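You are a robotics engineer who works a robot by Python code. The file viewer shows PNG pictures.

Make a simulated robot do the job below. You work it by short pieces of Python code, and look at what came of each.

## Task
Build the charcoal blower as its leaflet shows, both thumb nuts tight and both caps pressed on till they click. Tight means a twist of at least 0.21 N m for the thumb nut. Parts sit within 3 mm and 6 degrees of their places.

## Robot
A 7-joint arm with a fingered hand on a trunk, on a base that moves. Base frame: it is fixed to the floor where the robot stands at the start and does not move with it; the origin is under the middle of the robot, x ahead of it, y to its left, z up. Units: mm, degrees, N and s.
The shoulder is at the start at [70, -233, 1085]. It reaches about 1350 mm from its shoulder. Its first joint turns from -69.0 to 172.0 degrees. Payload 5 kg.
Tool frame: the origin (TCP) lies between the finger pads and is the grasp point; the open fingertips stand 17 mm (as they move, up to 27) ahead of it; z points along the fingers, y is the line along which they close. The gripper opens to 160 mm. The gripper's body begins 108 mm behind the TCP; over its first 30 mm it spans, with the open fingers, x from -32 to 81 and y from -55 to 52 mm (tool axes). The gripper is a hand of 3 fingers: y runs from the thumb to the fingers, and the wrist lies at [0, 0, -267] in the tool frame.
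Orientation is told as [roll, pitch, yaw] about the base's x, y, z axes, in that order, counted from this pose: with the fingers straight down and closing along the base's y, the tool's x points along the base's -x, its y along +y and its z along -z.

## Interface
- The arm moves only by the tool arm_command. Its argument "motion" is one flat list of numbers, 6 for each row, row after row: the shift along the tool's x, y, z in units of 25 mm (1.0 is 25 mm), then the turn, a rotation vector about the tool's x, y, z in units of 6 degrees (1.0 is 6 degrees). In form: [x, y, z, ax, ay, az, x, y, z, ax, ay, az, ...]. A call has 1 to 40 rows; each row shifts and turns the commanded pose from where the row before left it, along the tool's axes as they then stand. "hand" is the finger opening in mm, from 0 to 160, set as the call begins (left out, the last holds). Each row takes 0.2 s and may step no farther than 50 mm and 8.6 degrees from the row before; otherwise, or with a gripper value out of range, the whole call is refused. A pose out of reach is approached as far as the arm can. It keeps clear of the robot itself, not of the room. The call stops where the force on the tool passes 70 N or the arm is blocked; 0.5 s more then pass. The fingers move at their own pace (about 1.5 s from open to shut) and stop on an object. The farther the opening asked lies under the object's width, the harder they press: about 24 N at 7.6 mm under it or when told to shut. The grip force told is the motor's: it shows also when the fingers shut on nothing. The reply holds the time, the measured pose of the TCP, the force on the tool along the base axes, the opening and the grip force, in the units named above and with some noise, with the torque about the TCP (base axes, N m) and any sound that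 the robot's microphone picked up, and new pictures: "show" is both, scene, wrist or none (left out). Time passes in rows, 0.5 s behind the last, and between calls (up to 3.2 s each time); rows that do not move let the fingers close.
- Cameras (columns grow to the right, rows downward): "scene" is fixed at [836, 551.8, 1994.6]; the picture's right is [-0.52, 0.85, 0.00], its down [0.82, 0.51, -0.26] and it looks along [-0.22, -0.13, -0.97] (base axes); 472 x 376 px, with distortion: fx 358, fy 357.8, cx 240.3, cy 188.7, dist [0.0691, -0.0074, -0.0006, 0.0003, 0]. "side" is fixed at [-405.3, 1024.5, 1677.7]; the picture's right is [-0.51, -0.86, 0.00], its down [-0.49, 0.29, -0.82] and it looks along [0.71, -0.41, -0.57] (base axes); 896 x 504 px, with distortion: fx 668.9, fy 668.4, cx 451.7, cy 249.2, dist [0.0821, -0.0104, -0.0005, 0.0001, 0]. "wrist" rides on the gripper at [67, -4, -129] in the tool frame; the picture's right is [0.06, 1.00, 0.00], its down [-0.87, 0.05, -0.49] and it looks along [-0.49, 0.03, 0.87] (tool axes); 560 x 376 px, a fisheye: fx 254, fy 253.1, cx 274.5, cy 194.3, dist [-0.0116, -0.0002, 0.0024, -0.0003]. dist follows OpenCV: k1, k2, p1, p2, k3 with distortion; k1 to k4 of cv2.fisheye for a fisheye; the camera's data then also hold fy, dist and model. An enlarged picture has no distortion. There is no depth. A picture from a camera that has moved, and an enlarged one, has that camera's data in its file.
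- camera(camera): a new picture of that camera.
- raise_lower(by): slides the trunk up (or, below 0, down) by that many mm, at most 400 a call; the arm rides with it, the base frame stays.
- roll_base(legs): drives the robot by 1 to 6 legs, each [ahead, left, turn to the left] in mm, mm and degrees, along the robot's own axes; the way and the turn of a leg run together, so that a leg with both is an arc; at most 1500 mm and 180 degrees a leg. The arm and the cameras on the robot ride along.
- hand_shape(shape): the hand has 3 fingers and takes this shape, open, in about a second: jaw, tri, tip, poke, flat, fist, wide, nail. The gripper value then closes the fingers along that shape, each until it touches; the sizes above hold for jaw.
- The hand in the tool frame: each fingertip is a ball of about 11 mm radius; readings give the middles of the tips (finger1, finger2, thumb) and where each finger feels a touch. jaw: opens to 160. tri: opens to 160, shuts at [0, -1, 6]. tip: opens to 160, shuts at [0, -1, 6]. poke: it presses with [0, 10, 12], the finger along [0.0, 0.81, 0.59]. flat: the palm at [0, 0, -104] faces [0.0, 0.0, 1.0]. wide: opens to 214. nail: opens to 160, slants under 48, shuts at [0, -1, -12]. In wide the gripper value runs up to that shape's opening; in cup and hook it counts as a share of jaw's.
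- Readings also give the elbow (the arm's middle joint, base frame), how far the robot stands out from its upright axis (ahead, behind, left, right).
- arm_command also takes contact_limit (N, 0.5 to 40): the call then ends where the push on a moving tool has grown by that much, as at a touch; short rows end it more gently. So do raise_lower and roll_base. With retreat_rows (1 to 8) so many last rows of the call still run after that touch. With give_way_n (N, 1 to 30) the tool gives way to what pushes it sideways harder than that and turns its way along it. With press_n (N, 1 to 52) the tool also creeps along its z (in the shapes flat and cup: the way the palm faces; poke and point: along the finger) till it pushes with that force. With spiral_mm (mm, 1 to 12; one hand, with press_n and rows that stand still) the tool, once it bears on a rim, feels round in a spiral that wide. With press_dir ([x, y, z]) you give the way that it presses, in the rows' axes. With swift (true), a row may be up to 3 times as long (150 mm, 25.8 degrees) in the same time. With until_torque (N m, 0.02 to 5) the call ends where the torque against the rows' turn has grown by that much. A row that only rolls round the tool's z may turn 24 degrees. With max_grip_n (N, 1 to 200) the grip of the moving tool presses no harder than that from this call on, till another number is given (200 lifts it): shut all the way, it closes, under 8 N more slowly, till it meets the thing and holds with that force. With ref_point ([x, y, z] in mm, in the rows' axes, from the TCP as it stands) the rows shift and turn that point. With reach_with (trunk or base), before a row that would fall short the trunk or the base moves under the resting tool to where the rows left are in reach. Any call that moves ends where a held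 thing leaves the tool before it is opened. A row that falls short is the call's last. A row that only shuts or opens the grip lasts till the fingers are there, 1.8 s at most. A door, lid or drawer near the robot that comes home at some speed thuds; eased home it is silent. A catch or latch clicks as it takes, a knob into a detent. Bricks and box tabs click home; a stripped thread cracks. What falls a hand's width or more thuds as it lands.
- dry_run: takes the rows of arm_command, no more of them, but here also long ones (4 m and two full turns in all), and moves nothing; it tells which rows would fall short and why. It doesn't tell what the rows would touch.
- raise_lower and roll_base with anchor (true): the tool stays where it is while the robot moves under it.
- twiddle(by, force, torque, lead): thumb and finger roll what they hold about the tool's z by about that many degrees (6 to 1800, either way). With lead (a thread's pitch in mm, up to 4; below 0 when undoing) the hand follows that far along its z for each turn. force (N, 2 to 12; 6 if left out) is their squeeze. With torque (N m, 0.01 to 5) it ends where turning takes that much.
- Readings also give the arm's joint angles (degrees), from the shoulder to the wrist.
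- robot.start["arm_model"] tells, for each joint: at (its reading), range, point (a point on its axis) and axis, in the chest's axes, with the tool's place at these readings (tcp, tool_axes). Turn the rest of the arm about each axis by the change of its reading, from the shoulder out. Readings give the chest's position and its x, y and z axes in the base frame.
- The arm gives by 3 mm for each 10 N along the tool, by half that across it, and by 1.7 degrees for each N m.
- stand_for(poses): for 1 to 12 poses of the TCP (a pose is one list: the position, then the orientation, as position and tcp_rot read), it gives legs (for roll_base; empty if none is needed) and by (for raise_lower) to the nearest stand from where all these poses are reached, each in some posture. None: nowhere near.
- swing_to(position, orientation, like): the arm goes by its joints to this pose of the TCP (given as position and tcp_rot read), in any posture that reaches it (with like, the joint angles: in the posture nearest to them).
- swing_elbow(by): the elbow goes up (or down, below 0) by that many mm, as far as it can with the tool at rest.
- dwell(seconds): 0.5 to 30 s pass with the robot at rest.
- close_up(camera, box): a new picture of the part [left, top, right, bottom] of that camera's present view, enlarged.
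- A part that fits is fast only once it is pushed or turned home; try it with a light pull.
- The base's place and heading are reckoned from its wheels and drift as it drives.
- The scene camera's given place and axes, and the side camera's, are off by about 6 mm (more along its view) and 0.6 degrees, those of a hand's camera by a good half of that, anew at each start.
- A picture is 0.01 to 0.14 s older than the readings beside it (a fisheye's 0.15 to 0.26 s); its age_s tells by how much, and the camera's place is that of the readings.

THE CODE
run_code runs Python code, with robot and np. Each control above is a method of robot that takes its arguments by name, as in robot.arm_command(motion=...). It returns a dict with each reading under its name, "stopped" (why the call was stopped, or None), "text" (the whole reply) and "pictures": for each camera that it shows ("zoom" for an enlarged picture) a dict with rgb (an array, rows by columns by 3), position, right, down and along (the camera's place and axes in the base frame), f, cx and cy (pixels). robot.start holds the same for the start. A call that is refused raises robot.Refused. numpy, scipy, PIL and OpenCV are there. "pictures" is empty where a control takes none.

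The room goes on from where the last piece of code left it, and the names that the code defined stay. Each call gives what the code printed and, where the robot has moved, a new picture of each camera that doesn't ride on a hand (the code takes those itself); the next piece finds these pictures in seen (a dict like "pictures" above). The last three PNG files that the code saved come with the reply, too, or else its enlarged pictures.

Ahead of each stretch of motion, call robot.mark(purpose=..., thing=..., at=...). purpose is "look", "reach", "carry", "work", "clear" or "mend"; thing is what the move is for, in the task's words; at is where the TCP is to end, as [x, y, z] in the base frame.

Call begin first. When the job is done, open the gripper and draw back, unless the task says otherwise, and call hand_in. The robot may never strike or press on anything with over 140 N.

Request:
begin()

```text
The code runs in /workdir/runs/start0.
t: 0.0
position: [789.8, -87.4, 973.9]
tcp_rot: [0.0, 0.0, 0.1]
contact_force: [-0.6, 0.2, 1.2]
torque: [0.04, 0.03, 0.0]
grip_width: 160.1
grasp_force: 0.1
shape: jaw
fingertips: [[15.3, 89.9, 6.6], [-14.9, 90.4, 7.3], [-0.1, -92.5, 5.3]]
joint angles: [121.7, 24.3, -108.4, 94.0, -83.7, 28.0, 66.6]
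elbow: [523.8, -428.8, 1351.5]
trunk travel left (down, up): [-475.0, 465.0]
robot x, y, heading: [1.3, 1.6, -0.2]
stands out: [851.0, 280.0, 280.0, 527.0]
chest position: [5.5, -3.0, 1084.9]
chest axes: [[1.0, 0.0, -0.0048], [0.0, 1.0, 0.0029], [0.0048, -0.0029, 1.0]]
at 0 s; pictures: scene, side
```

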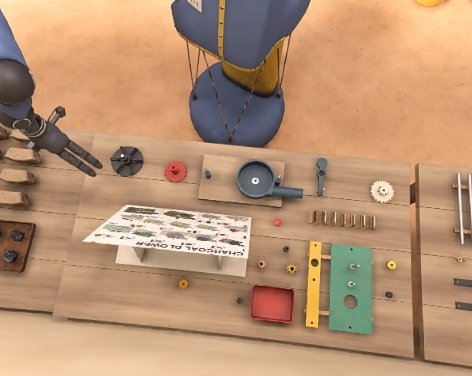

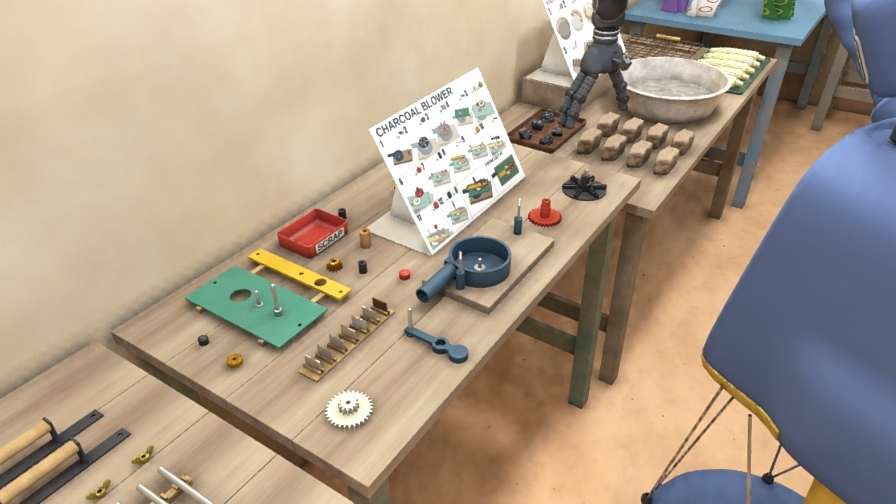

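```python
import numpy as np, cv2, json
from PIL import Image
print({k:v for k,v in robot.start.items() if k not in('pictures','text')})
def save(p,name):
    Image.fromarray(np.asarray(p['rgb']).astype(np.uint8)).save(name)
r=robot.close_up(camera='side',box=[360,60,540,260])
print(r['text']); p=r['pictures']['zoom']; print(p['rgb'].shape,{k:v for k,v in p.items() if k!='rgb'})
save(p,'a.png')
```

```text
{'stopped': None, 't': 0.0, 'position': [789.8, -87.4, 973.9], 'tcp_rot': [0.0, 0.0, 0.1], 'contact_force': [-0.6, 0.2, 1.2], 'torque': [0.04, 0.03, 0.0], 'grip_width': 160.1, 'grasp_force': 0.1, 'shape': 'jaw', 'fingertips': [[15.3, 89.9, 6.6], [-14.9, 90.4, 7.3], [-0.1, -92.5, 5.3]], 'joint angles': [121.7, 24.3, -108.4, 94.0, -83.7, 28.0, 66.6], 'elbow': [523.8, -428.8, 1351.5], 'trunk travel left (down, up)': [-475.0, 465.0], 'robot x, y, heading': [1.3, 1.6, -0.2], 'stands out': [851.0, 280.0, 280.0, 527.0], 'chest position': [5.5, -3.0, 1084.9], 'chest axes': [[1.0, 0.0, -0.0048], [0.0, 1.0, 0.0029], [0.0048, -0.0029, 1.0]], 'arm_model': {'at': [121.7, 24.28, -108.39, 93.99, -83.75, 28.01, 66.59], 'range': [[-66.0, 170.0], [-23.0, 147.0], [-147.0, 147.0], [2.0, 144.0], [-84.0, 84.0], [-115.0, 115.0], [-172.0, 172.0]], 'point': [[64.8, -142.1, 1.3], [64.8, -230.1, 1.5], [195.0, -299.1, 83.1], [517.8, -427.6, 270.9], [736.1, -62.7, 247.8], [777.4, -80.7, 165.1], [777.9, -81.0, 110.1]], 'axis': [[0.0, -1.0, 0.0029], [0.5296, -0.0025, -0.8483], [0.7732, -0.4098, 0.4839], [-0.3925, 0.2901, 0.8728], [0.806, -0.3487, 0.4784], [0.3977, 0.9175, -0.0014], [0.0085, -0.0052, -1.0]], 'slides': [False, False, False, False, False, False, False], 'tcp': [779.7, -82.1, -101.6], 'tool_axes': [[-1.0, 0.0003, -0.0085], [0.0004, 1.0, -0.0052], [0.0085, -0.0052, -1.0]]}}
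2.54 times; it has an f, cx and cy of its own
(506, 896, 3) {'position': array([-405.3, 1024.5, 1677.7]), 'right': array([-0.5059, -0.8626,  0.    ]), 'down': array([-0.4939,  0.2897, -0.8198]), 'along': array([ 0.7071, -0.4148, -0.5726]), 'f': 1700.6, 'cx': 452.3, 'cy': 478.0, 'age_s': 0.103}
at 0 s; pictures: a.png
```

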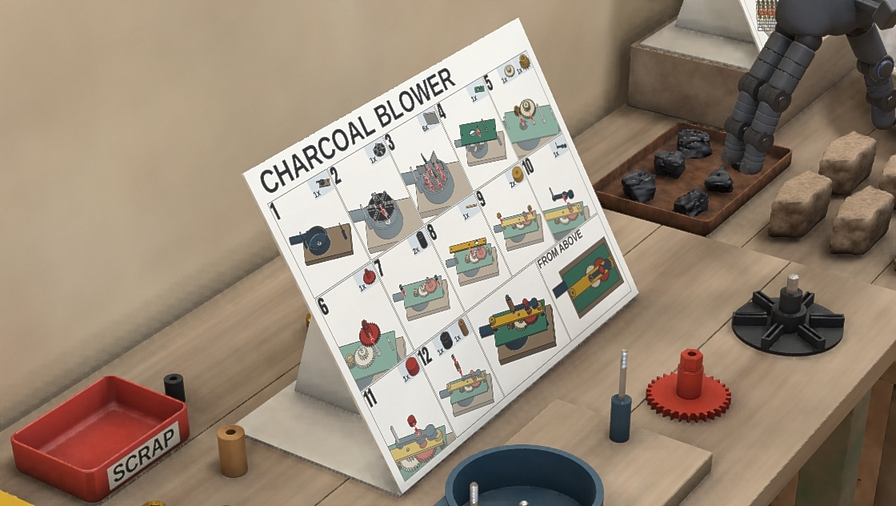

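```python
def proj(p,X):
    X=np.atleast_2d(np.array(X,float))-p['position']
    z=X@p['along']
    return np.stack([p['cx']+p['f']*(X@p['right'])/z, p['cy']+p['f']*(X@p['down'])/z],-1)
def ray(p,u,v):
    d=np.array(p['along'])+(u-p['cx'])/p['f']*np.array(p['right'])+(v-p['cy'])/p['f']*np.array(p['down'])
    return d/np.linalg.norm(d)
def hit(p,u,v,z):
    d=ray(p,u,v); t=(z-p['position'][2])/d[2]; return p['position']+t*d
def tri(*obs):
    A=np.zeros((3,3));b=np.zeros(3)
    for p,u,v in obs:
        d=ray(p,u,v);M=np.eye(3)-np.outer(d,d);A+=M;b+=M@p['position']
    X=np.linalg.solve(A,b)
    return X,[np.round(proj(p,X)[0]-[u,v],1) for p,u,v in obs]
def zoom(cam,box):
    return robot.close_up(camera=cam,box=box)['pictures']['zoom']
p0=p
corn=np.array([[244,174],[519,18],[637,294],[402,494]],float)
# rectified mosaic
W,H=1800,1400
Hm=cv2.getPerspectiveTransform(np.float32([[0,0],[W,0],[W,H],[0,H]]),np.float32(corn))
acc=np.zeros((H,W,3));wt=np.zeros((H,W,1))
for box in ([370,60,519,144],[380,100,529,184],[385,135,534,219],[385,175,534,259]):
  for k in range(2):
    q=zoom('side',box)
    K0=np.array([[p0['f'],0,p0['cx']],[0,p0['f'],p0['cy']],[0,0,1]]);K1=np.array([[q['f'],0,q['cx']],[0,q['f'],q['cy']],[0,0,1]])
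    Hq=K1@np.linalg.inv(K0)@Hm
    im=cv2.warpPerspective(q['rgb'],Hq,(W,H),flags=cv2.INTER_CUBIC|cv2.WARP_INVERSE_MAP)
    m=cv2.warpPerspective(np.ones(q['rgb'].shape[:2],np.float32),Hq,(W,H),flags=cv2.INTER_LINEAR|cv2.WARP_INVERSE_MAP)[...,None]>0.99
    acc+=im*m;wt+=m
leaf=(acc/np.maximum(wt,1)).clip(0,255).astype(np.uint8)
print(q['f'])
Image.fromarray(leaf).save('leaf.png')
```

```text
4025.8
at 0 s; pictures: leaf.png
```

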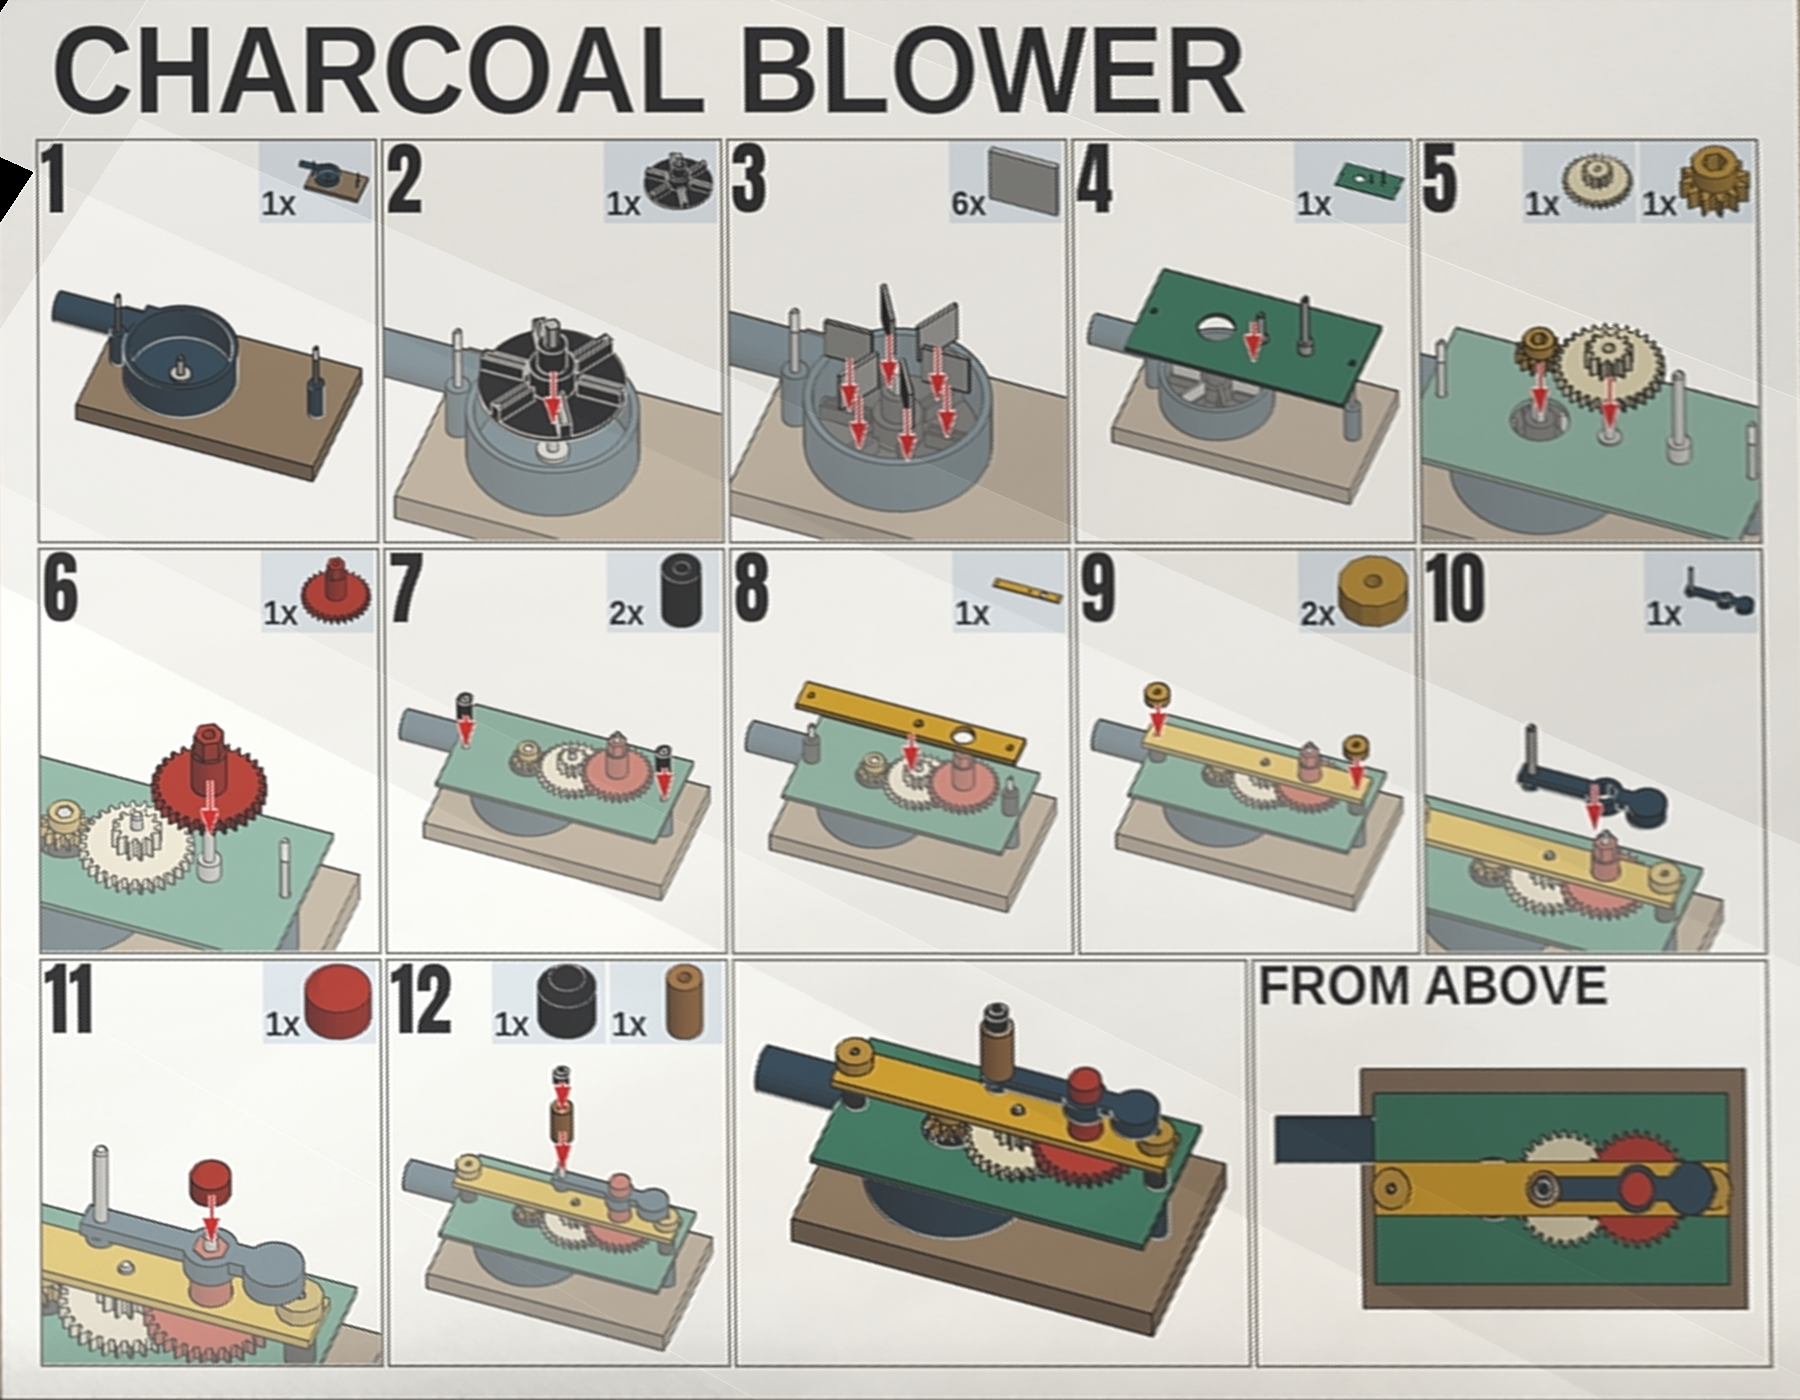

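```python
S={}
def z6(cam,cx,cy,name,k=6,n=1):
    w,h=((896,504) if cam=='side' else (472,376) if cam=='scene' else (560,376))
    bw,bh=w/k,h/k
    l=min(max(cx-bw/2,0),w-bw);t=min(max(cy-bh/2,0),h-bh)
    qs=[zoom(cam,[l,t,l+bw,t+bh]) for i in range(n)]
    q=dict(qs[0]); q['rgb']=np.mean([a['rgb'] for a in qs],0).round().astype(np.uint8)
    S[name]=q; save(q,name+'.png'); print(name,q['rgb'].shape,q['f'],q['cx'],q['cy']); return q
z6('side',475,265,'s_house');z6('side',565,200,'s_imp');z6('side',350,338,'s_rack')
```

```text
s_house (506, 896, 3) 4017.1 308.4 157.9
s_imp (506, 896, 3) 4027.5 -230.4 548.5
s_rack (506, 896, 3) 4027.5 1057.0 -280.4
at 0 s; pictures: s_house.png, s_imp.png, s_rack.png
```

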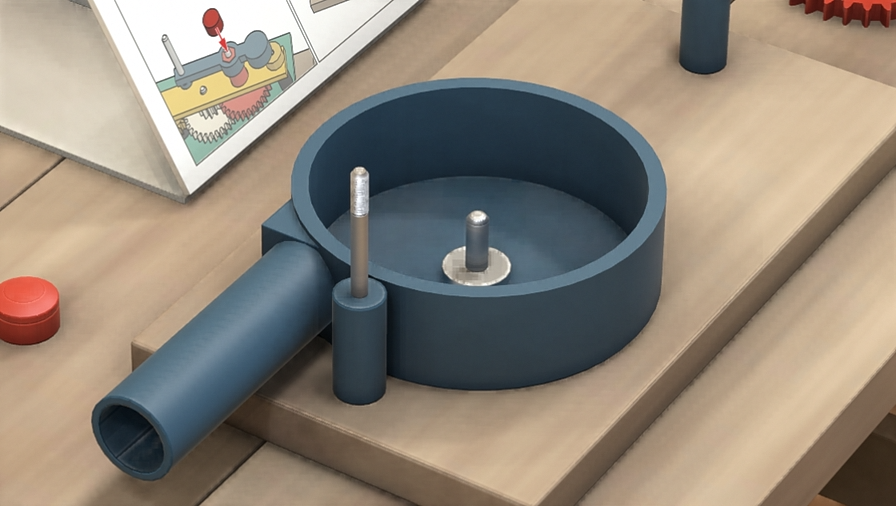

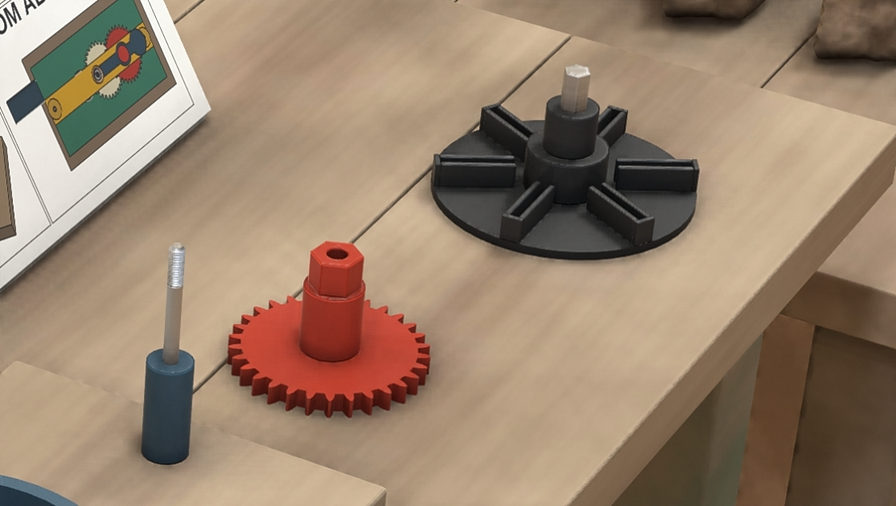

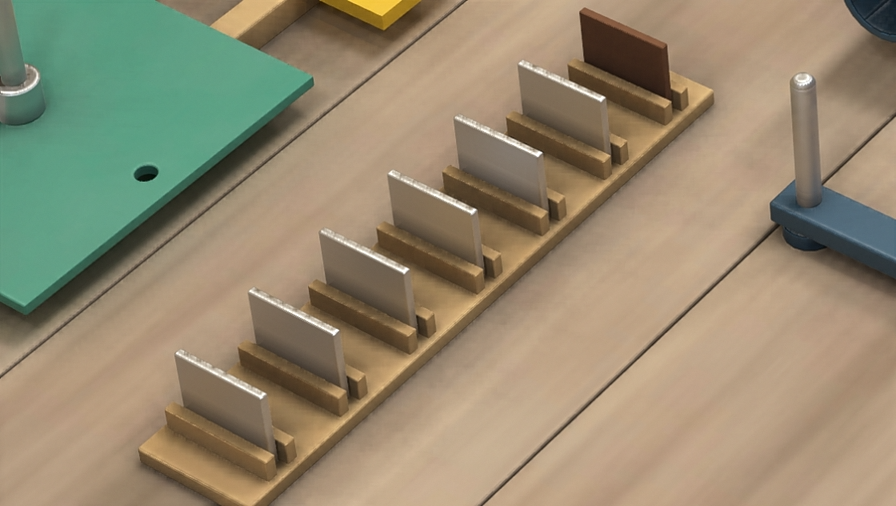

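```python
z6('side',255,305,'s_deck');z6('side',345,250,'s_small');z6('side',410,340,'s_crank')
```

```text
s_deck (506, 896, 3) 4035.2 1622.5 -82.7
s_small (506, 896, 3) 4027.5 1087.1 247.9
s_crank (506, 896, 3) 4019.3 697.5 -291.6
at 0 s; pictures: s_deck.png, s_small.png, s_crank.png
```

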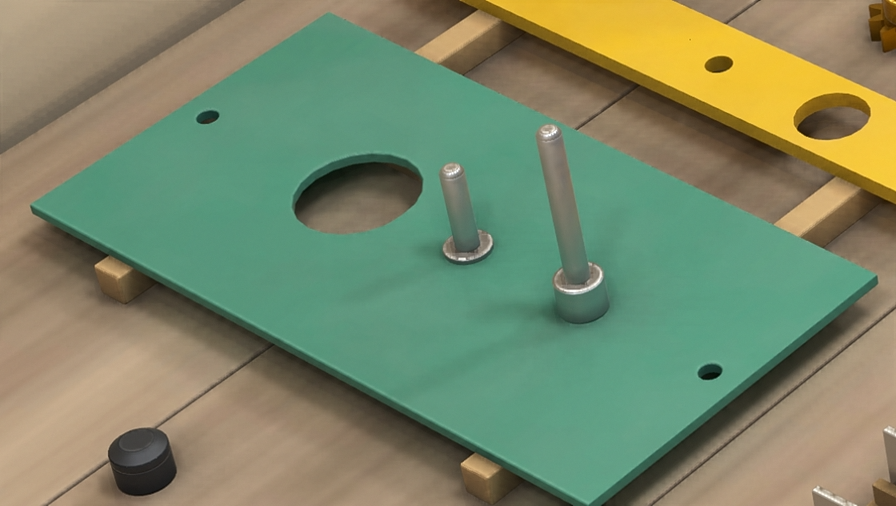

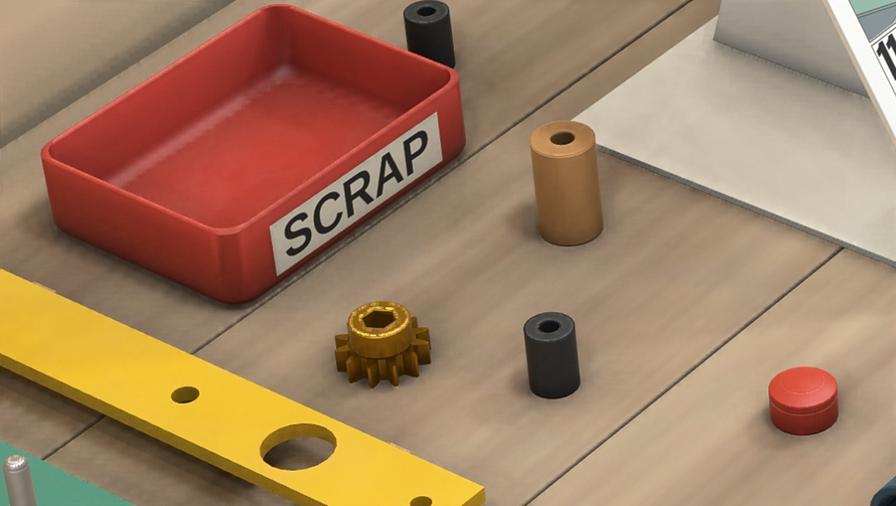

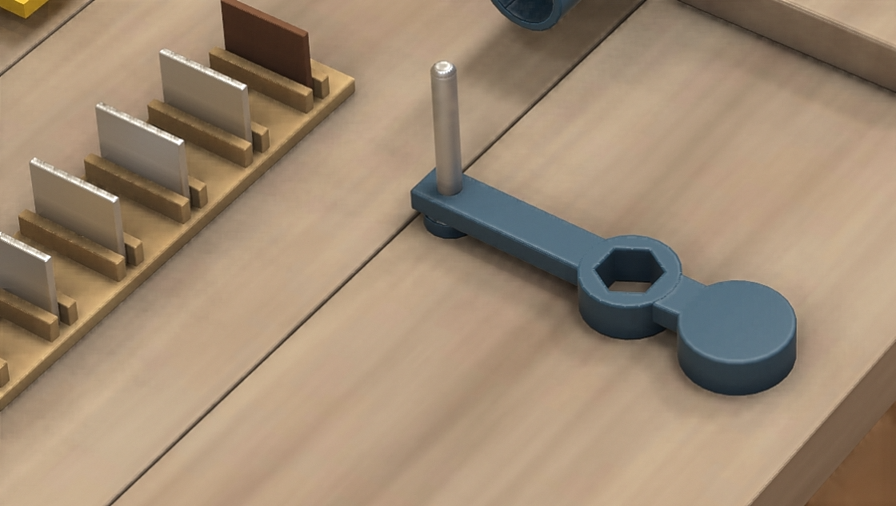

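```python
z6('scene',255,180,'c_house',4);z6('scene',150,165,'c_imp',4);z6('scene',350,200,'c_rack',4)
```

```text
c_house (376, 472, 3) 1435.5 177.4 222.7
c_imp (376, 472, 3) 1435.7 594.4 282.7
c_rack (376, 472, 3) 1435.7 -198.6 142.9
at 0 s; pictures: c_house.png, c_imp.png, c_rack.png
```

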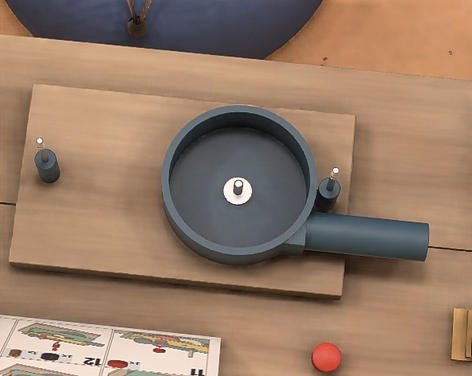

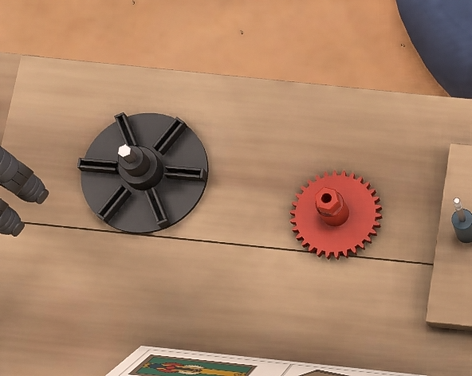

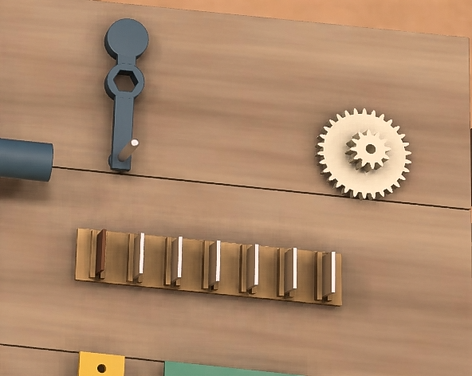

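```python
z6('scene',350,285,'c_deck',3.5);z6('scene',270,265,'c_small',3.5);z6('side',300,385,'s_gear',4)
```

```text
c_deck (376, 472, 3) 1267.0 -146.0 -148.6
c_small (376, 472, 3) 1259.5 132.3 -78.4
s_gear (506, 896, 3) 2691.8 1051.0 -289.6
at 0 s; pictures: c_deck.png, c_small.png, s_gear.png
```

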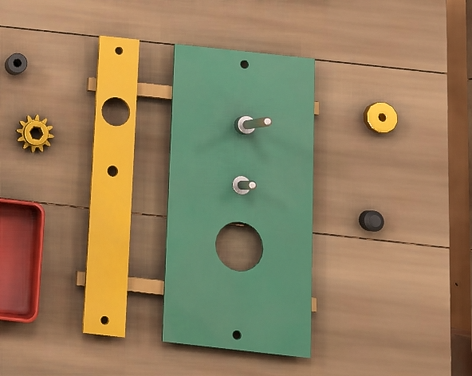

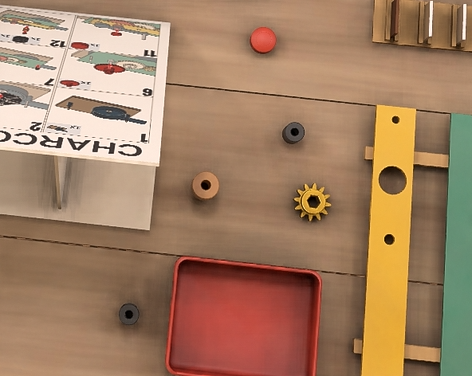

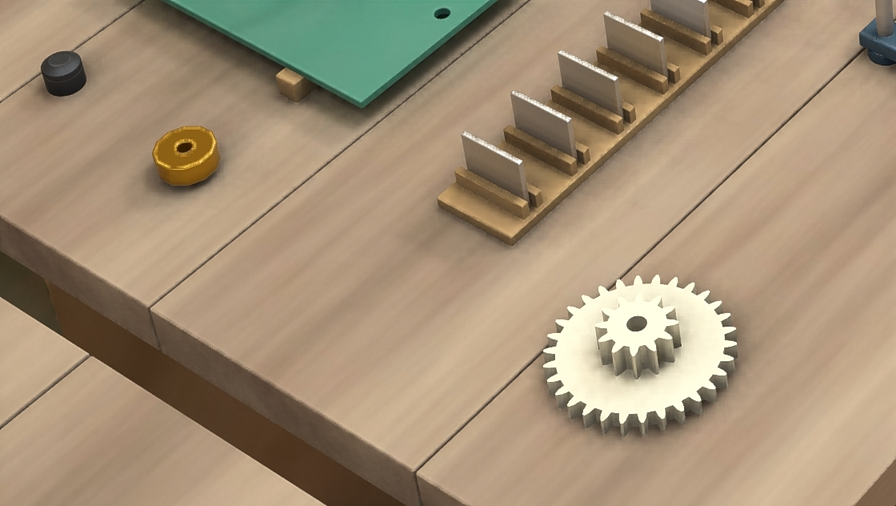

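```python
pairs={
'studA_top':(('s_house',360,171),('c_house',335.5,170.5)),
'pin_top':(('s_house',477,215),('c_house',238.5,184)),
'studB_top':(('s_imp',176,246),('c_house',39.5,141.5)),
'red_top':(('s_imp',337,253),('c_imp',326,198)),
'imp_top':(('s_imp',577,71),('c_imp',124,150.5)),
'crankpin':(('s_crank',443,67),('c_rack',134.5,143)),
'crank_hex':(('s_crank',629,270),('c_rack',126,81)),
'crank_wt':(('s_crank',737,320),('c_rack',128,37)),
'white_top':(('s_gear',637,323),('c_rack',371,149)),
'nut1':(('s_gear',185,146),('c_deck',382,117)),
'blackcap':(('s_deck',141,441),('c_deck',373,220.5)),
'deck_h1':(('s_deck',207,117),('c_deck',237,335)),
'deck_h2':(('s_deck',710,371),('c_deck',244.5,64)),
'deck_p1':(('s_deck',452,169),('c_deck',252,185)),
'deck_p2':(('s_deck',549,130),('c_deck',267,121.5)),
'deck_c1':(('s_deck',31,206),('c_deck',310.5,358)),
'deck_c2':(('s_deck',329,13),('c_deck',163,342)),
'deck_c3':(('s_deck',877,277),('c_deck',174.5,44)),
'br_mid':(('s_small',185,394),('c_small',389.5,239)),
'br_big':(('s_small',298,446),('c_small',392.5,179)),
'pinion':(('s_small',380,318),('c_small',314,202)),
'spacer1':(('s_small',549,326),('c_small',294,132)),
'spacer2':(('s_small',426,11),('c_small',128.5,314.5)),
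'grip':(('s_small',562,138),('c_small',205.5,185)),
'redcap':(('s_small',803,383),('c_small',263.5,39)),
}
P={}
for k,(a,b) in pairs.items():
    X,e=tri((S[a[0]],a[1],a[2]),(S[b[0]],b[1],b[2]));P[k]=X;print(k,X.round(1),e)
r=robot.camera(camera='wrist');print(r['text']);w=r['pictures']['wrist'];print({k:v for k,v in w.items() if k!='rgb'});save(w,'w.png')
z6('side',600,70,'s_hand',4);z6('scene',70,140,'c_hand',4)
```

```text
studA_top [494.8 482.4 937.6] [array([-13.4,   3.1]), array([-3.3, -4.8])]
pin_top [526.2 416.9 876.7] [array([-13.5,   3.4]), array([-3.3, -5. ])]
studB_top [594.4 275.5 940.6] [array([-13.7,   4.6]), array([-3.5, -5.8])]
red_top [634.5 168.6 884.7] [array([-13.7,   5.1]), array([-3.5, -6. ])]
imp_top [688.1   8.  894.2] [array([-14.2,   6.4]), array([-4. , -6.8])]
crankpin [444.6 620.3 889.3] [array([-13.3,   2.1]), array([-3.2, -4.1])]
crank_hex [383.3 591.4 841.2] [array([-15.2,   2.8]), array([-3.4, -4.5])]
crank_wt [347.9 574.4 841.3] [array([-15.2,   3.1]), array([-3.3, -4.5])]
white_top [332.3 791.8 847. ] [array([-10.4,   1.1]), array([-3.7, -3.8])]
nut1 [535.6 919.2 838.9] [array([-5.8,  0. ]), array([-2.3, -2. ])]
blackcap [620.4 951.5 838.3] [array([-6.7, -0.2]), array([-1.9, -1.7])]
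deck_h1 [767.3 892.4 842.4] [array([-4. , -0.2]), array([-1.2, -1.3])]
deck_h2 [558.5 792.  842.5] [array([-9.4,  0.4]), array([-2.4, -2.5])]
deck_p1 [654.8 837.9 875.2] [array([-6.7, -0. ]), array([-1.9, -1.9])]
deck_p2 [608.4 815.4 913.2] [array([-7.3,  0. ]), array([-2., -2.])]
deck_c1 [750.9 954.4 840.8] [array([-4.7, -0.3]), array([-1.5, -1.4])]
deck_c2 [805.2 840.7 842.7] [array([-5. , -0.2]), array([-1.5, -1.6])]
deck_c3 [575.3 729.9 841.9] [array([-9.1,  0.6]), array([-2.3, -2.5])]
br_mid [703.1 735.3 846.6] [array([-6.6,  0.2]), array([-1.8, -2. ])]
br_big [655.9 712.7 846.7] [array([-6.8,  0.4]), array([-1.8, -2. ])]
pinion [709.9 661.9 847.4] [array([-8.7,  0.6]), array([-2.3, -2.8])]
spacer1 [666.5 615.9 854.1] [array([-8.4,  0.9]), array([-2.1, -2.6])]
spacer2 [877.7 572.1 857. ] [array([-5. ,  0.4]), array([-1.4, -1.9])]
grip [749.5 571.9 870.5] [array([-7.2,  0.8]), array([-1.9, -2.5])]
redcap [605.3 549.7 843.5] [array([-10.8,   1.7]), array([-2.5, -3.4])]
taken
{'position': array([ 722.5,  -93.8, 1103.2]), 'right': array([-6.180e-02,  9.981e-01,  7.000e-04]), 'down': array([0.87  , 0.0535, 0.49  ]), 'along': array([ 0.4891,  0.0309, -0.8717]), 'f': 254.0, 'cx': 274.5, 'cy': 194.3, 'fy': 253.1, 'dist': array([-0.0116, -0.0002,  0.0024, -0.0003]), 'model': 'fisheye', 'age_s': 0.24}
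s_hand (506, 896, 3) 2702.2 -142.8 968.4
c_hand (376, 472, 3) 1447.9 910.7 382.6
at 0 s; pictures: w.png, s_hand.png, c_hand.png
```

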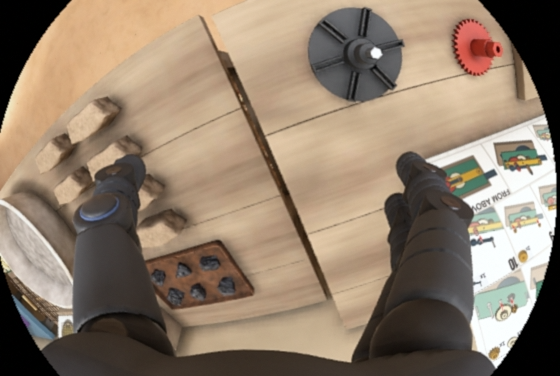

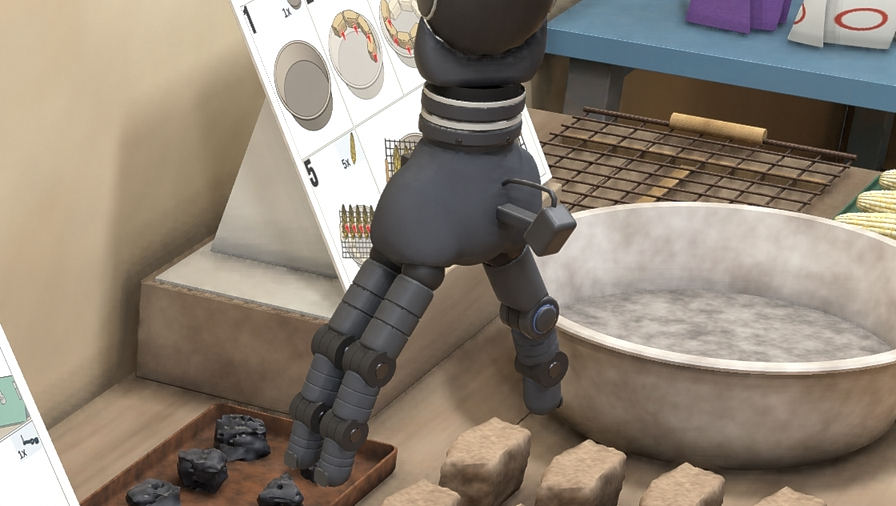

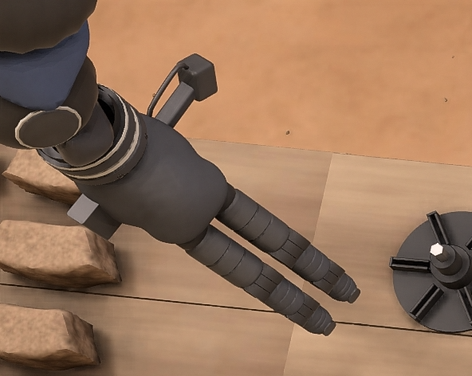

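```python
from scipy.spatial.transform import Rotation as Rot
from scipy.optimize import least_squares
r=robot.camera(camera='scene');print(r.keys())
z6('scene',183,270,'c_nut2',4)
TH=np.radians(25.7)
U=np.array([np.cos(TH),np.sin(TH),0]);V=np.array([-np.sin(TH),np.cos(TH),0])
def uv(X): return np.array([X@U,X@V,X[2]]).round(1)
for k in P: print(k,uv(P[k]))
# leaflet corners
q=z6('scene',170,240,'c_leaf',2.5)
```

```text
dict_keys(['stopped', 'text', 'taken', 'pictures'])
c_nut2 (376, 472, 3) 1443.2 465.2 -137.3
studA_top [655.1 220.1 937.6]
pin_top [654.9 147.5 876.7]
studB_top [655.1  -9.5 940.6]
red_top [ 644.8 -123.3  884.7]
imp_top [ 623.5 -291.2  894.2]
crankpin [669.6 366.1 889.3]
crank_hex [601.8 366.6 841.2]
crank_wt [562.6 366.7 841.3]
white_top [642.8 569.4 847. ]
nut1 [881.2 596.  838.9]
blackcap [971.7 588.3 838.3]
deck_h1 [1078.4  471.3  842.4]
deck_h2 [846.7 471.4 842.5]
deck_p1 [953.4 471.  875.2]
deck_p2 [901.8 470.9 913.2]
deck_c1 [1090.5  534.4  840.8]
deck_c2 [1090.1  408.3  842.7]
deck_c3 [834.9 408.3 841.9]
br_mid [952.4 357.6 846.6]
br_big [900.1 357.7 846.7]
pinion [926.7 288.5 847.4]
spacer1 [867.7 266.  854.1]
spacer2 [1039.   134.9  857. ]
grip [923.4 190.3 870.5]
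redcap [783.8 232.9 843.5]
c_leaf (376, 472, 3) 901.7 410.1 60.0
at 0 s; pictures: c_nut2.png, c_leaf.png
```

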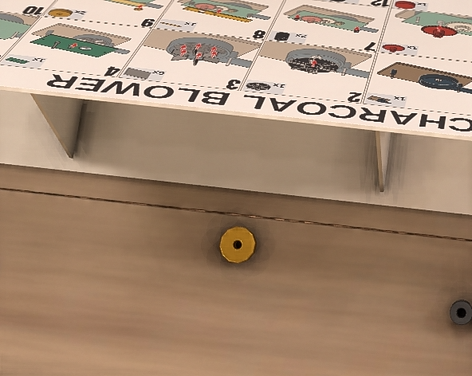

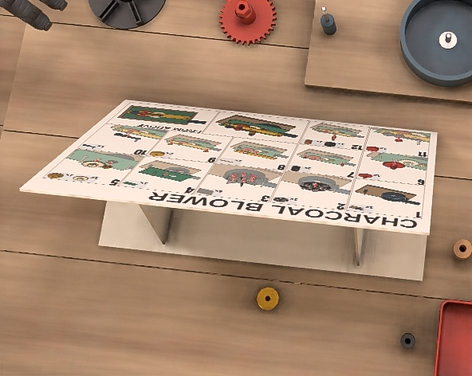

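```python
S['p0']=p0
for k,(a,b) in {'lf_tl':((244,174),(430,234)),'lf_tr':((519,18),(20,190)),'lf_br':((637,294),(126,99)),'lf_bl':((402,494),(437,132))}.items():
    X,e=tri((p0,*a),(S['c_leaf'],*b));P[k]=X;print(k,uv(X),e)
P['nut2']=hit(S['c_nut2'],237,244,838.9);print(uv(P['nut2']))
AM=robot.start['arm_model']
def fk(q):
    R=np.array(AM['tool_axes']).T.copy(); p=np.array(AM['tcp'],float); el=np.array(AM['point'][3],float)
    for i in range(6,-1,-1):
        ax=np.array(AM['axis'][i]);ax=ax/np.linalg.norm(ax);pt=np.array(AM['point'][i])
        Q=Rot.from_rotvec(ax*np.radians(q[i]-AM['at'][i])).as_matrix()
        p=pt+Q@(p-pt);R=Q@R
        if i<3: el=pt+Q@(el-pt)
    return p,R,el
R0=np.diag([-1.,1,-1])
def Rtool(rpy): return Rot.from_euler('xyz',rpy,degrees=True).as_matrix()@R0
lo=np.array(AM['range'])[:,0];hi=np.array(AM['range'])[:,1]
def ik(p,R,q0,wm=0.3):
    mid=(lo+hi)/2;half=(hi-lo)/2
    def f(q):
        a,B,e=fk(q)
        return np.r_[a-p,Rot.from_matrix(B@R.T).as_rotvec()*300,wm*((q-mid)/half)**3]
    s=least_squares(f,np.clip(q0,lo+.01,hi-.01),bounds=(lo,hi),max_nfev=60)
    return s.x,np.linalg.norm(s.fun[:6]),fk(s.x)[2]
tg=[('imp',623,-291,880,0),('house',655,147,900,0),('house90',655,100,950,90),('house-60',655,147,900,-60),('white',643,569,850,0),('crank',590,366,840,0),('bcap',972,588,840,0),('nut2',1020,-25,840,0),('nut2hi',1020,-25,1100,0),('deck',960,471,845,0)]
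for su,sv,dz in[(0,300,0),(0,300,150),(100,350,0),(100,350,150),(100,350,300)]:
    print('stand',su,sv,dz)
    for n,u,v,z,y in tg:
        q,e,el=ik(np.array([u-su-4,v-sv+4,z-1085-dz]),Rtool([0,0,y]),np.array(AM['at']))
        print('  ',n,q.round(0),round(e,1),(el+[su,sv,1085+dz]).round(0))
```

```text
lf_tl [ 925.7  145.7 1093.6] [array([-3.7,  0.4]), array([-1.9, -2.6])]
lf_tr [ 923.  -263.7 1099.4] [array([-4.8,  1.8]), array([-2.8, -4.3])]
lf_br [ 774.  -263.3  842.9] [array([-3.8,  1.4]), array([-1.7, -2.7])]
lf_bl [775.7 145.7 836.3] [array([-4.1,  0.8]), array([-1.6, -2.3])]
[1008.1  -41.3  838.9]
stand 0 300 0
   imp [ 147.   68. -145.  108.  -84.   18.   31.] 0.0 [ 218. -441. 1267.]
   house [ 128.   34. -119.  119.  -70.   24.   81.] 0.0 [ 454. -220. 1371.]
   house90 [ 135.   37. -124.  118.  -70.   29.  -15.] 0.0 [ 406. -245. 1405.]
   house-60 [ 127.   35. -118.  119.  -70.   24.  141.] 0.0 [ 456. -222. 1367.]
   white [ 116.   -5. -106.   93.  -70.   25.   99.] 0.0 [ 569.  159. 1320.]
   crank [ 117.   15. -107.  118.  -69.   19.  103.] 0.0 [ 560.  -41. 1330.]
   bcap [ 112.  -23. -147.   42.  -42.   59.   84.] 25.5 [ 547.  309. 1252.]
   nut2 [ 109.   19. -131.   49.  -76.   36.   28.] 0.0 [ 583.  -83. 1243.]
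   nut2hi [ 124.   11. -147.   40.  -84.   57.   17.] 23.9 [ 542.  -12. 1373.]
   deck [ 108.  -14. -128.   40.  -75.   44.   55.] 0.0 [ 581.  239. 1233.]
stand 0 300 150
   imp [ 117.   74. -124.  108.  -81.    5.   31.] 0.0 [ 235. -462. 1303.]
   house [ 115.   34. -121.  119.  -66.   10.   81.] 0.0 [ 510. -220. 1423.]
   house90 [ 119.   40. -120.  120.  -70.   14.  -13.] 0.0 [ 470. -262. 1443.]
   house-60 [ 114.   35. -119.  119.  -67.   10.  141.] 0.0 [ 511. -223. 1415.]
   white [ 103.   -6. -109.   92.  -69.   13.   98.] 0.0 [ 607.  169. 1351.]
   crank [ 108.   11. -117.  117.  -61.    6.  103.] 0.0 [ 598.   -9. 1399.]
   bcap [ 100.  -23. -143.   37.  -50.   48.   76.] 26.9 [ 570.  311. 1297.]
   nut2 [  97.   21. -121.   47.  -73.   24.   28.] 0.0 [ 599. -100. 1288.]
   nut2hi [ 117.   14. -142.   45.  -77.   50.   25.] 0.0 [ 570.  -40. 1459.]
   deck [  98.  -13. -125.   40.  -70.   33.   57.] 0.0 [ 602.  230. 1290.]
stand 100 350 0
   imp [ 149.   75. -147.  111.  -84.   13.   30.] 88.1 [ 276. -417. 1215.]
   house [ 131.   44. -118.  133.  -72.   23.   86.] 0.0 [ 498. -242. 1360.]
   house90 [ 140.   47. -122.  131.  -73.   29.  -11.] 0.0 [ 439. -269. 1387.]
   house-60 [ 131.   44. -118.  133.  -72.   23.  146.] 0.0 [ 498. -242. 1360.]
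   white [ 120.   -1. -106.  111.  -64.   23.  113.] 0.0 [ 654.  166. 1361.]
   crank [ 120.   19. -106.  133.  -67.   17.  114.] 0.0 [ 640.  -31. 1347.]
   bcap [ 110.  -12. -117.   57.  -74.   34.   68.] 0.0 [ 680.  267. 1260.]
   nut2 [ 115.   33. -127.   73.  -75.   27.   37.] 0.0 [ 613. -164. 1275.]
   nut2hi [ 134.   20. -147.   61.  -80.   53.   25.] 0.0 [ 571.  -52. 1436.]
   deck [ 114.    1. -118.   73.  -70.   30.   72.] 0.0 [ 686.  143. 1297.]
stand 100 350 150
   imp [ 142.   85. -147.  114.  -84.    2.   27.] 12.9 [ 235. -437. 1277.]
   house [ 113.   44. -117.  133.  -71.    6.   86.] 0.0 [ 564. -246. 1391.]
   house90 [ 122.   49. -121.  134.  -72.   11.   -9.] 0.0 [ 508. -281. 1432.]
   house-60 [ 114.   44. -117.  133.  -71.    6.  146.] 0.0 [ 563. -245. 1395.]
   white [ 108.   -4. -112.  109.  -63.   10.  112.] 0.0 [ 700.  192. 1396.]
   crank [ 107.   16. -115.  131.  -64.   -0.  112.] 0.0 [ 695.    2. 1386.]
   bcap [  99.  -11. -117.   55.  -71.   23.   69.] 0.0 [ 704.  265. 1306.]
   nut2 [ 102.   35. -121.   72.  -70.   17.   37.] 0.0 [ 634. -179. 1322.]
   nut2hi [ 125.   29. -135.   71.  -76.   37.   34.] 0.0 [ 592. -130. 1504.]
   deck [ 104.    1. -120.   73.  -65.   22.   73.] 0.0 [ 715.  146. 1352.]
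stand 100 350 300
   imp [ 71.  86. -89. 110. -74.  -7.  23.] 0.0 [ 240. -437. 1363.]
   house [  99.   42. -121.  128.  -66.   -9.   82.] 0.0 [ 600. -233. 1436.]
   house90 [ 104.   49. -120.  130.  -69.   -5.  -12.] 0.0 [ 553. -279. 1467.]
   house-60 [  98.   42. -120.  128.  -67.   -9.  142.] 0.0 [ 599. -235. 1432.]
   white [  93.   -5. -116.  103.  -64.   -3.  106.] 0.0 [ 722.  200. 1398.]
   crank [  93.   14. -121.  124.  -63.  -14.  106.] 0.0 [ 718.   15. 1396.]
   bcap [  87.  -14. -117.   46.  -68.   15.   64.] 0.0 [ 701.  285. 1339.]
   nut2 [  89.   34. -116.   66.  -66.   10.   34.] 0.0 [ 648. -167. 1365.]
   nut2hi [ 112.   34. -127.   74.  -72.   24.   38.] 0.0 [ 619. -168. 1553.]
   deck [  90.    0. -117.   65.  -65.   11.   68.] 0.0 [ 726.  153. 1371.]
at 0 s; pictures: none, as the robot has not moved
```

```python
tg=[('imp',623,-291,870,0),('imphi',623,-291,960,0),('house',655,147,900,0),('house90',655,50,1000,90),('house220',655,220,950,0),('white',643,569,850,0),('crank',590,366,840,0),('bcap',972,588,840,0),('bcaphi',972,588,950,0),('nut2',1008,-41,840,0),('spacer',1039,135,900,0),('deck',960,471,950,0)]
res=[]
import itertools,time
t0=time.time()
for su,sv,hd,dz in itertools.product([50,120,190],[150,250,350],[-25.7,-10,5],[100,250]):
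    Rb=Rot.from_euler('z',hd,degrees=True).as_matrix(); worst=0;me=0;qs=[]
    q=np.array([110,20,-118,90,-68,10,70.])
    for n,u,v,z,y in tg:
        pp=Rb.T@np.array([u-su,v-sv,z-1085-dz])+[-4,4,0]
        q1,e,el=ik(pp,Rtool([0,0,y-hd]),q)
        m=np.min(np.minimum(q1-lo,hi-q1)[[0,1,2,3]]);qs.append(m-e)
    res.append((min(qs),su,sv,hd,dz,tg[int(np.argmin(qs))][0]))
res.sort(reverse=True)
for a in res[:20]:print(a)
print(time.time()-t0)
```

```text
(np.float64(12.919741402065771), 50, 350, 5, 250, 'bcap')
(np.float64(6.39674564952707), 120, 350, 5, 250, 'house90')
(np.float64(3.708462721535119), 190, 350, -10, 250, 'bcap')
(np.float64(-3.3122117903937545), 120, 350, -10, 100, 'bcaphi')
(np.float64(-5.92399871751561), 120, 350, -10, 250, 'bcap')
(np.float64(-8.730693724555385), 50, 250, 5, 250, 'bcap')
(np.float64(-11.324140309748847), 190, 150, 5, 250, 'imphi')
(np.float64(-14.401736229752196), 190, 350, 5, 250, 'house90')
(np.float64(-18.535815724330394), 190, 250, 5, 250, 'house90')
(np.float64(-26.326895280845168), 190, 350, -10, 100, 'imphi')
(np.float64(-26.726502078958696), 120, 150, 5, 100, 'bcaphi')
(np.float64(-28.82418334673283), 190, 250, -10, 100, 'bcaphi')
(np.float64(-30.649056206005667), 120, 150, 5, 250, 'bcap')
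(np.float64(-31.059773662172308), 120, 250, 5, 250, 'imphi')
(np.float64(-31.967202495695478), 190, 250, -10, 250, 'bcap')
(np.float64(-34.48703331519644), 50, 350, -10, 100, 'bcaphi')
(np.float64(-38.08585605446595), 50, 350, -10, 250, 'bcap')
(np.float64(-51.481883401253256), 50, 150, 5, 100, 'bcaphi')
(np.float64(-52.488419176793585), 120, 250, -10, 100, 'bcaphi')
(np.float64(-54.67280097324997), 50, 250, 5, 100, 'imphi')
120.64027571678162
at 0 s; pictures: none, as the robot has not moved
```

```python
AX=[np.array(a)/np.linalg.norm(a) for a in AM['axis']];PT=np.array(AM['point'],float);AT=np.array(AM['at'])
def rod(a,t):
    K=np.array([[0,-a[2],a[1]],[a[2],0,-a[0]],[-a[1],a[0],0]]);return np.eye(3)+np.sin(t)*K+(1-np.cos(t))*K@K
def fkj(q):
    R=np.eye(3);t=np.zeros(3);ax=[];pt=[]
    for i in range(7):
        ax.append(R@AX[i]);pt.append(R@PT[i]+t)
        Q=rod(AX[i],np.radians(q[i]-AT[i]));t=t+R@(PT[i]-Q@PT[i]);R=R@Q
    p=R@np.array(AM['tcp'])+t;Rt=R@np.array(AM['tool_axes']).T
    return p,Rt,np.array(ax),np.array(pt)
def ik2(p,R,q,n=60):
    q=np.array(q,float);mid=(lo+hi)/2;half=(hi-lo)/2
    for it in range(n):
        a,B,ax,pt=fkj(q)
        E=R@B.T;e=np.r_[p-a,300*0.5*np.array([E[2,1]-E[1,2],E[0,2]-E[2,0],E[1,0]-E[0,1]])]
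        J=np.r_[np.cross(ax,a-pt).T,300*ax.T]*np.pi/180
        Ji=J.T@np.linalg.inv(J@J.T+0.05*np.eye(6))
        g=-((q-mid)/half)**7*25
        dq=Ji@e+(np.eye(7)-np.linalg.pinv(J)@J)@g*(it<n-8)
        dq*=min(1,15/np.abs(dq).max());q=np.clip(q+dq,lo,hi)
    return q,np.linalg.norm(e),pt
def evalstand(su,sv,hd,dz,pr=False):
    Rb=Rot.from_euler('z',hd,degrees=True).as_matrix();qs=[]
    for n,u,v,z,y in tg:
        pp=Rb.T@np.array([u-su,v-sv,z-1085-dz])+[-4,4,0]
        q1,e,pt=ik2(pp,Rtool([0,0,y-hd]),[110,20,-118,90,-68,10,70.],35)
        qs.append(np.min(np.minimum(q1-lo,hi-q1))-e)
        if pr: print(n,q1.round(0),round(e,1),(Rb@pt[3]+[su,sv,1085+dz]).round(0),(Rb@pt[4]+[su,sv,1085+dz]).round(0))
    return round(min(qs),1),tg[int(np.argmin(qs))][0]
res=[]
for c in itertools.product([50,120,180],[200,300,380],[-25.7,-10,5],[150,300]): res.append((evalstand(*c),c))
res.sort(reverse=True)
for a in res[:15]:print(a)
poses=[list((u*U+v*V+[0,0,z]).round(0))+[0,0,25.7+y] for n,u,v,z,y in tg]
print(robot.stand_for(poses=[[float(x) for x in a] for a in poses])['text'])
```

```text
((np.float64(6.9), 'house90'), (120, 380, 5, 300))
((np.float64(3.9), 'imphi'), (120, 300, 5, 300))
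((np.float64(3.8), 'imphi'), (180, 380, -10, 300))
((np.float64(2.3), 'imphi'), (50, 380, 5, 300))
((np.float64(2.1), 'imphi'), (50, 300, 5, 300))
((np.float64(1.1), 'house90'), (180, 380, 5, 300))
((np.float64(0.6), 'imphi'), (120, 380, 5, 150))
((np.float64(0.5), 'bcap'), (120, 380, -10, 300))
((np.float64(0.4), 'house90'), (180, 200, 5, 300))
((np.float64(-5.5), 'house90'), (180, 300, 5, 300))
((np.float64(-13.2), 'imphi'), (120, 380, -10, 150))
((np.float64(-23.0), 'house220'), (180, 380, 5, 150))
((np.float64(-28.6), 'house90'), (180, 300, 5, 150))
((np.float64(-35.1), 'bcap'), (180, 300, -10, 150))
((np.float64(-62.4), 'bcap'), (180, 300, -10, 300))
legs: [[0.0, 525.0, 0.0]]
by: 0.0
at 0 s; pictures: scene, side
```

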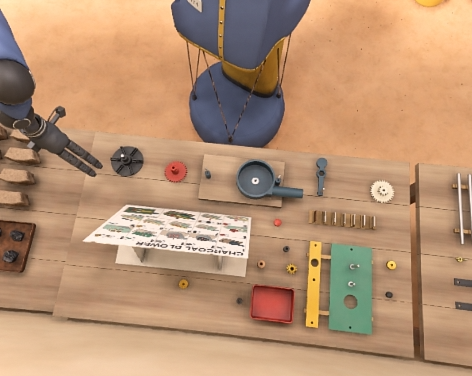

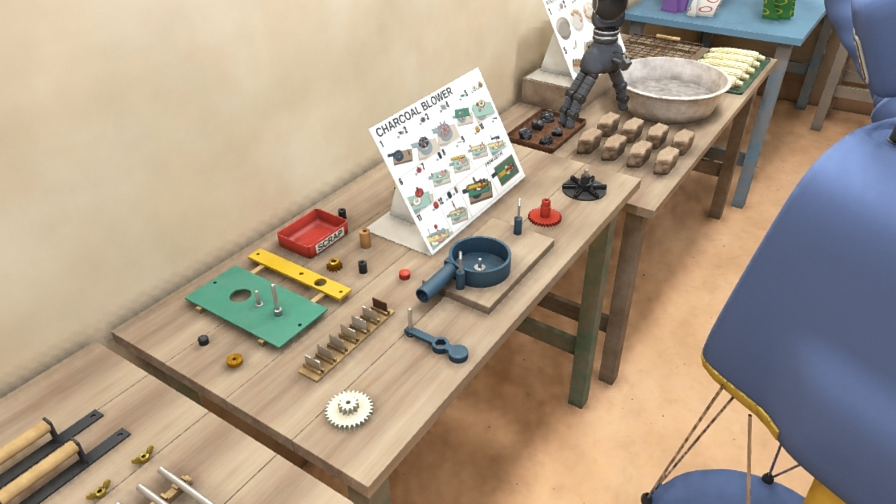

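```python
for c in [(80,380,5,300),(80,380,10,300),(100,400,5,350),(100,380,0,350)]: print(c,evalstand(*c))
evalstand(100,380,3,320,True)
for i in range(4):
    w=robot.camera(camera='wrist')['pictures']['wrist'];print(w['position'],w['right'],w['along'],w['age_s'])
q=z6('wrist',410,55,'w0_a',2.5);print({k:v for k,v in q.items() if k!='rgb'})
q=z6('wrist',355,55,'w0_b',4);print({k:v for k,v in q.items() if k!='rgb'})
```

```text
(80, 380, 5, 300) (np.float64(3.5), 'imphi')
(80, 380, 10, 300) (np.float64(4.7), 'house90')
(100, 400, 5, 350) (np.float64(8.4), 'house90')
(100, 380, 0, 350) (np.float64(8.0), 'imphi')
imp [ 72.  90. -95. 107. -68.  -6.  19.] 0.0 [ 244. -405. 1393.] [ 622. -297. 1230.]
imphi [ 77.  92. -89. 110. -79.  -3.  21.] 0.0 [ 220. -408. 1406.] [ 621. -292. 1321.]
house [  92.   51. -115.  128.  -70.  -13.   77.] 0.0 [ 577. -242. 1406.] [ 671.  146. 1259.]
house90 [ 106.   63. -118.  131.  -75.   -3.  -21.] 0.0 [ 477. -318. 1472.] [ 655.   52. 1361.]
house220 [  99.   42. -117.  130.  -70.   -8.   88.] 0.0 [ 632. -173. 1462.] [ 663.  223. 1310.]
white [  89.    2. -114.  106.  -66.   -7.  105.] 0.0 [ 737.  197. 1384.] [ 650.  576. 1210.]
crank [  87.   23. -117.  125.  -68.  -18.  103.] 0.0 [ 715.   -3. 1361.] [ 615.  376. 1196.]
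bcap [  84.   -5. -112.   52.  -70.    9.   63.] 0.0 [ 724.  270. 1341.] [ 955.  598. 1200.]
bcaphi [  95.   -4. -115.   60.  -69.   17.   70.] 0.0 [ 729.  257. 1439.] [ 942.  601. 1307.]
nut2 [  84.   42. -108.   67.  -68.    5.   29.] 0.0 [ 631. -175. 1355.] [1000.  -30. 1201.]
spacer [  91.   30. -113.   69.  -69.    9.   43.] 0.0 [ 692.  -74. 1403.] [1025.  150. 1260.]
deck [  96.    8. -115.   75.  -68.   13.   70.] 0.0 [ 737.  135. 1456.] [ 936.  482. 1309.]
[ 722.5  -93.8 1103.2] [-6.180e-02  9.981e-01  7.000e-04] [ 0.4891  0.0309 -0.8717] 0.24
[ 722.5  -93.8 1103.2] [-6.180e-02  9.981e-01  7.000e-04] [ 0.4891  0.0309 -0.8717] 0.24
[ 722.5  -93.8 1103.2] [-6.180e-02  9.981e-01  7.000e-04] [ 0.4891  0.0309 -0.8717] 0.24
[ 722.5  -93.8 1103.2] [-6.180e-02  9.981e-01  7.000e-04] [ 0.4891  0.0309 -0.8717] 0.24
w0_a (560, 560, 3) 273.1 -25.8 585.5
{'position': array([ 722.5,  -93.8, 1103.2]), 'right': array([-6.180e-02,  9.981e-01,  7.000e-04]), 'down': array([0.87  , 0.0535, 0.49  ]), 'along': array([ 0.4891,  0.0309, -0.8717]), 'f': 273.1, 'cx': -25.8, 'cy': 585.5, 'age_s': 0.24}
w0_b (560, 560, 3) 666.5 -29.0 773.0
{'position': array([ 722.5,  -93.8, 1103.2]), 'right': array([-6.180e-02,  9.981e-01,  7.000e-04]), 'down': array([0.87  , 0.0535, 0.49  ]), 'along': array([ 0.4891,  0.0309, -0.8717]), 'f': 666.5, 'cx': -29.0, 'cy': 773.0, 'age_s': 0.24}
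at 0 s; pictures: w0_a.png, w0_b.png
```

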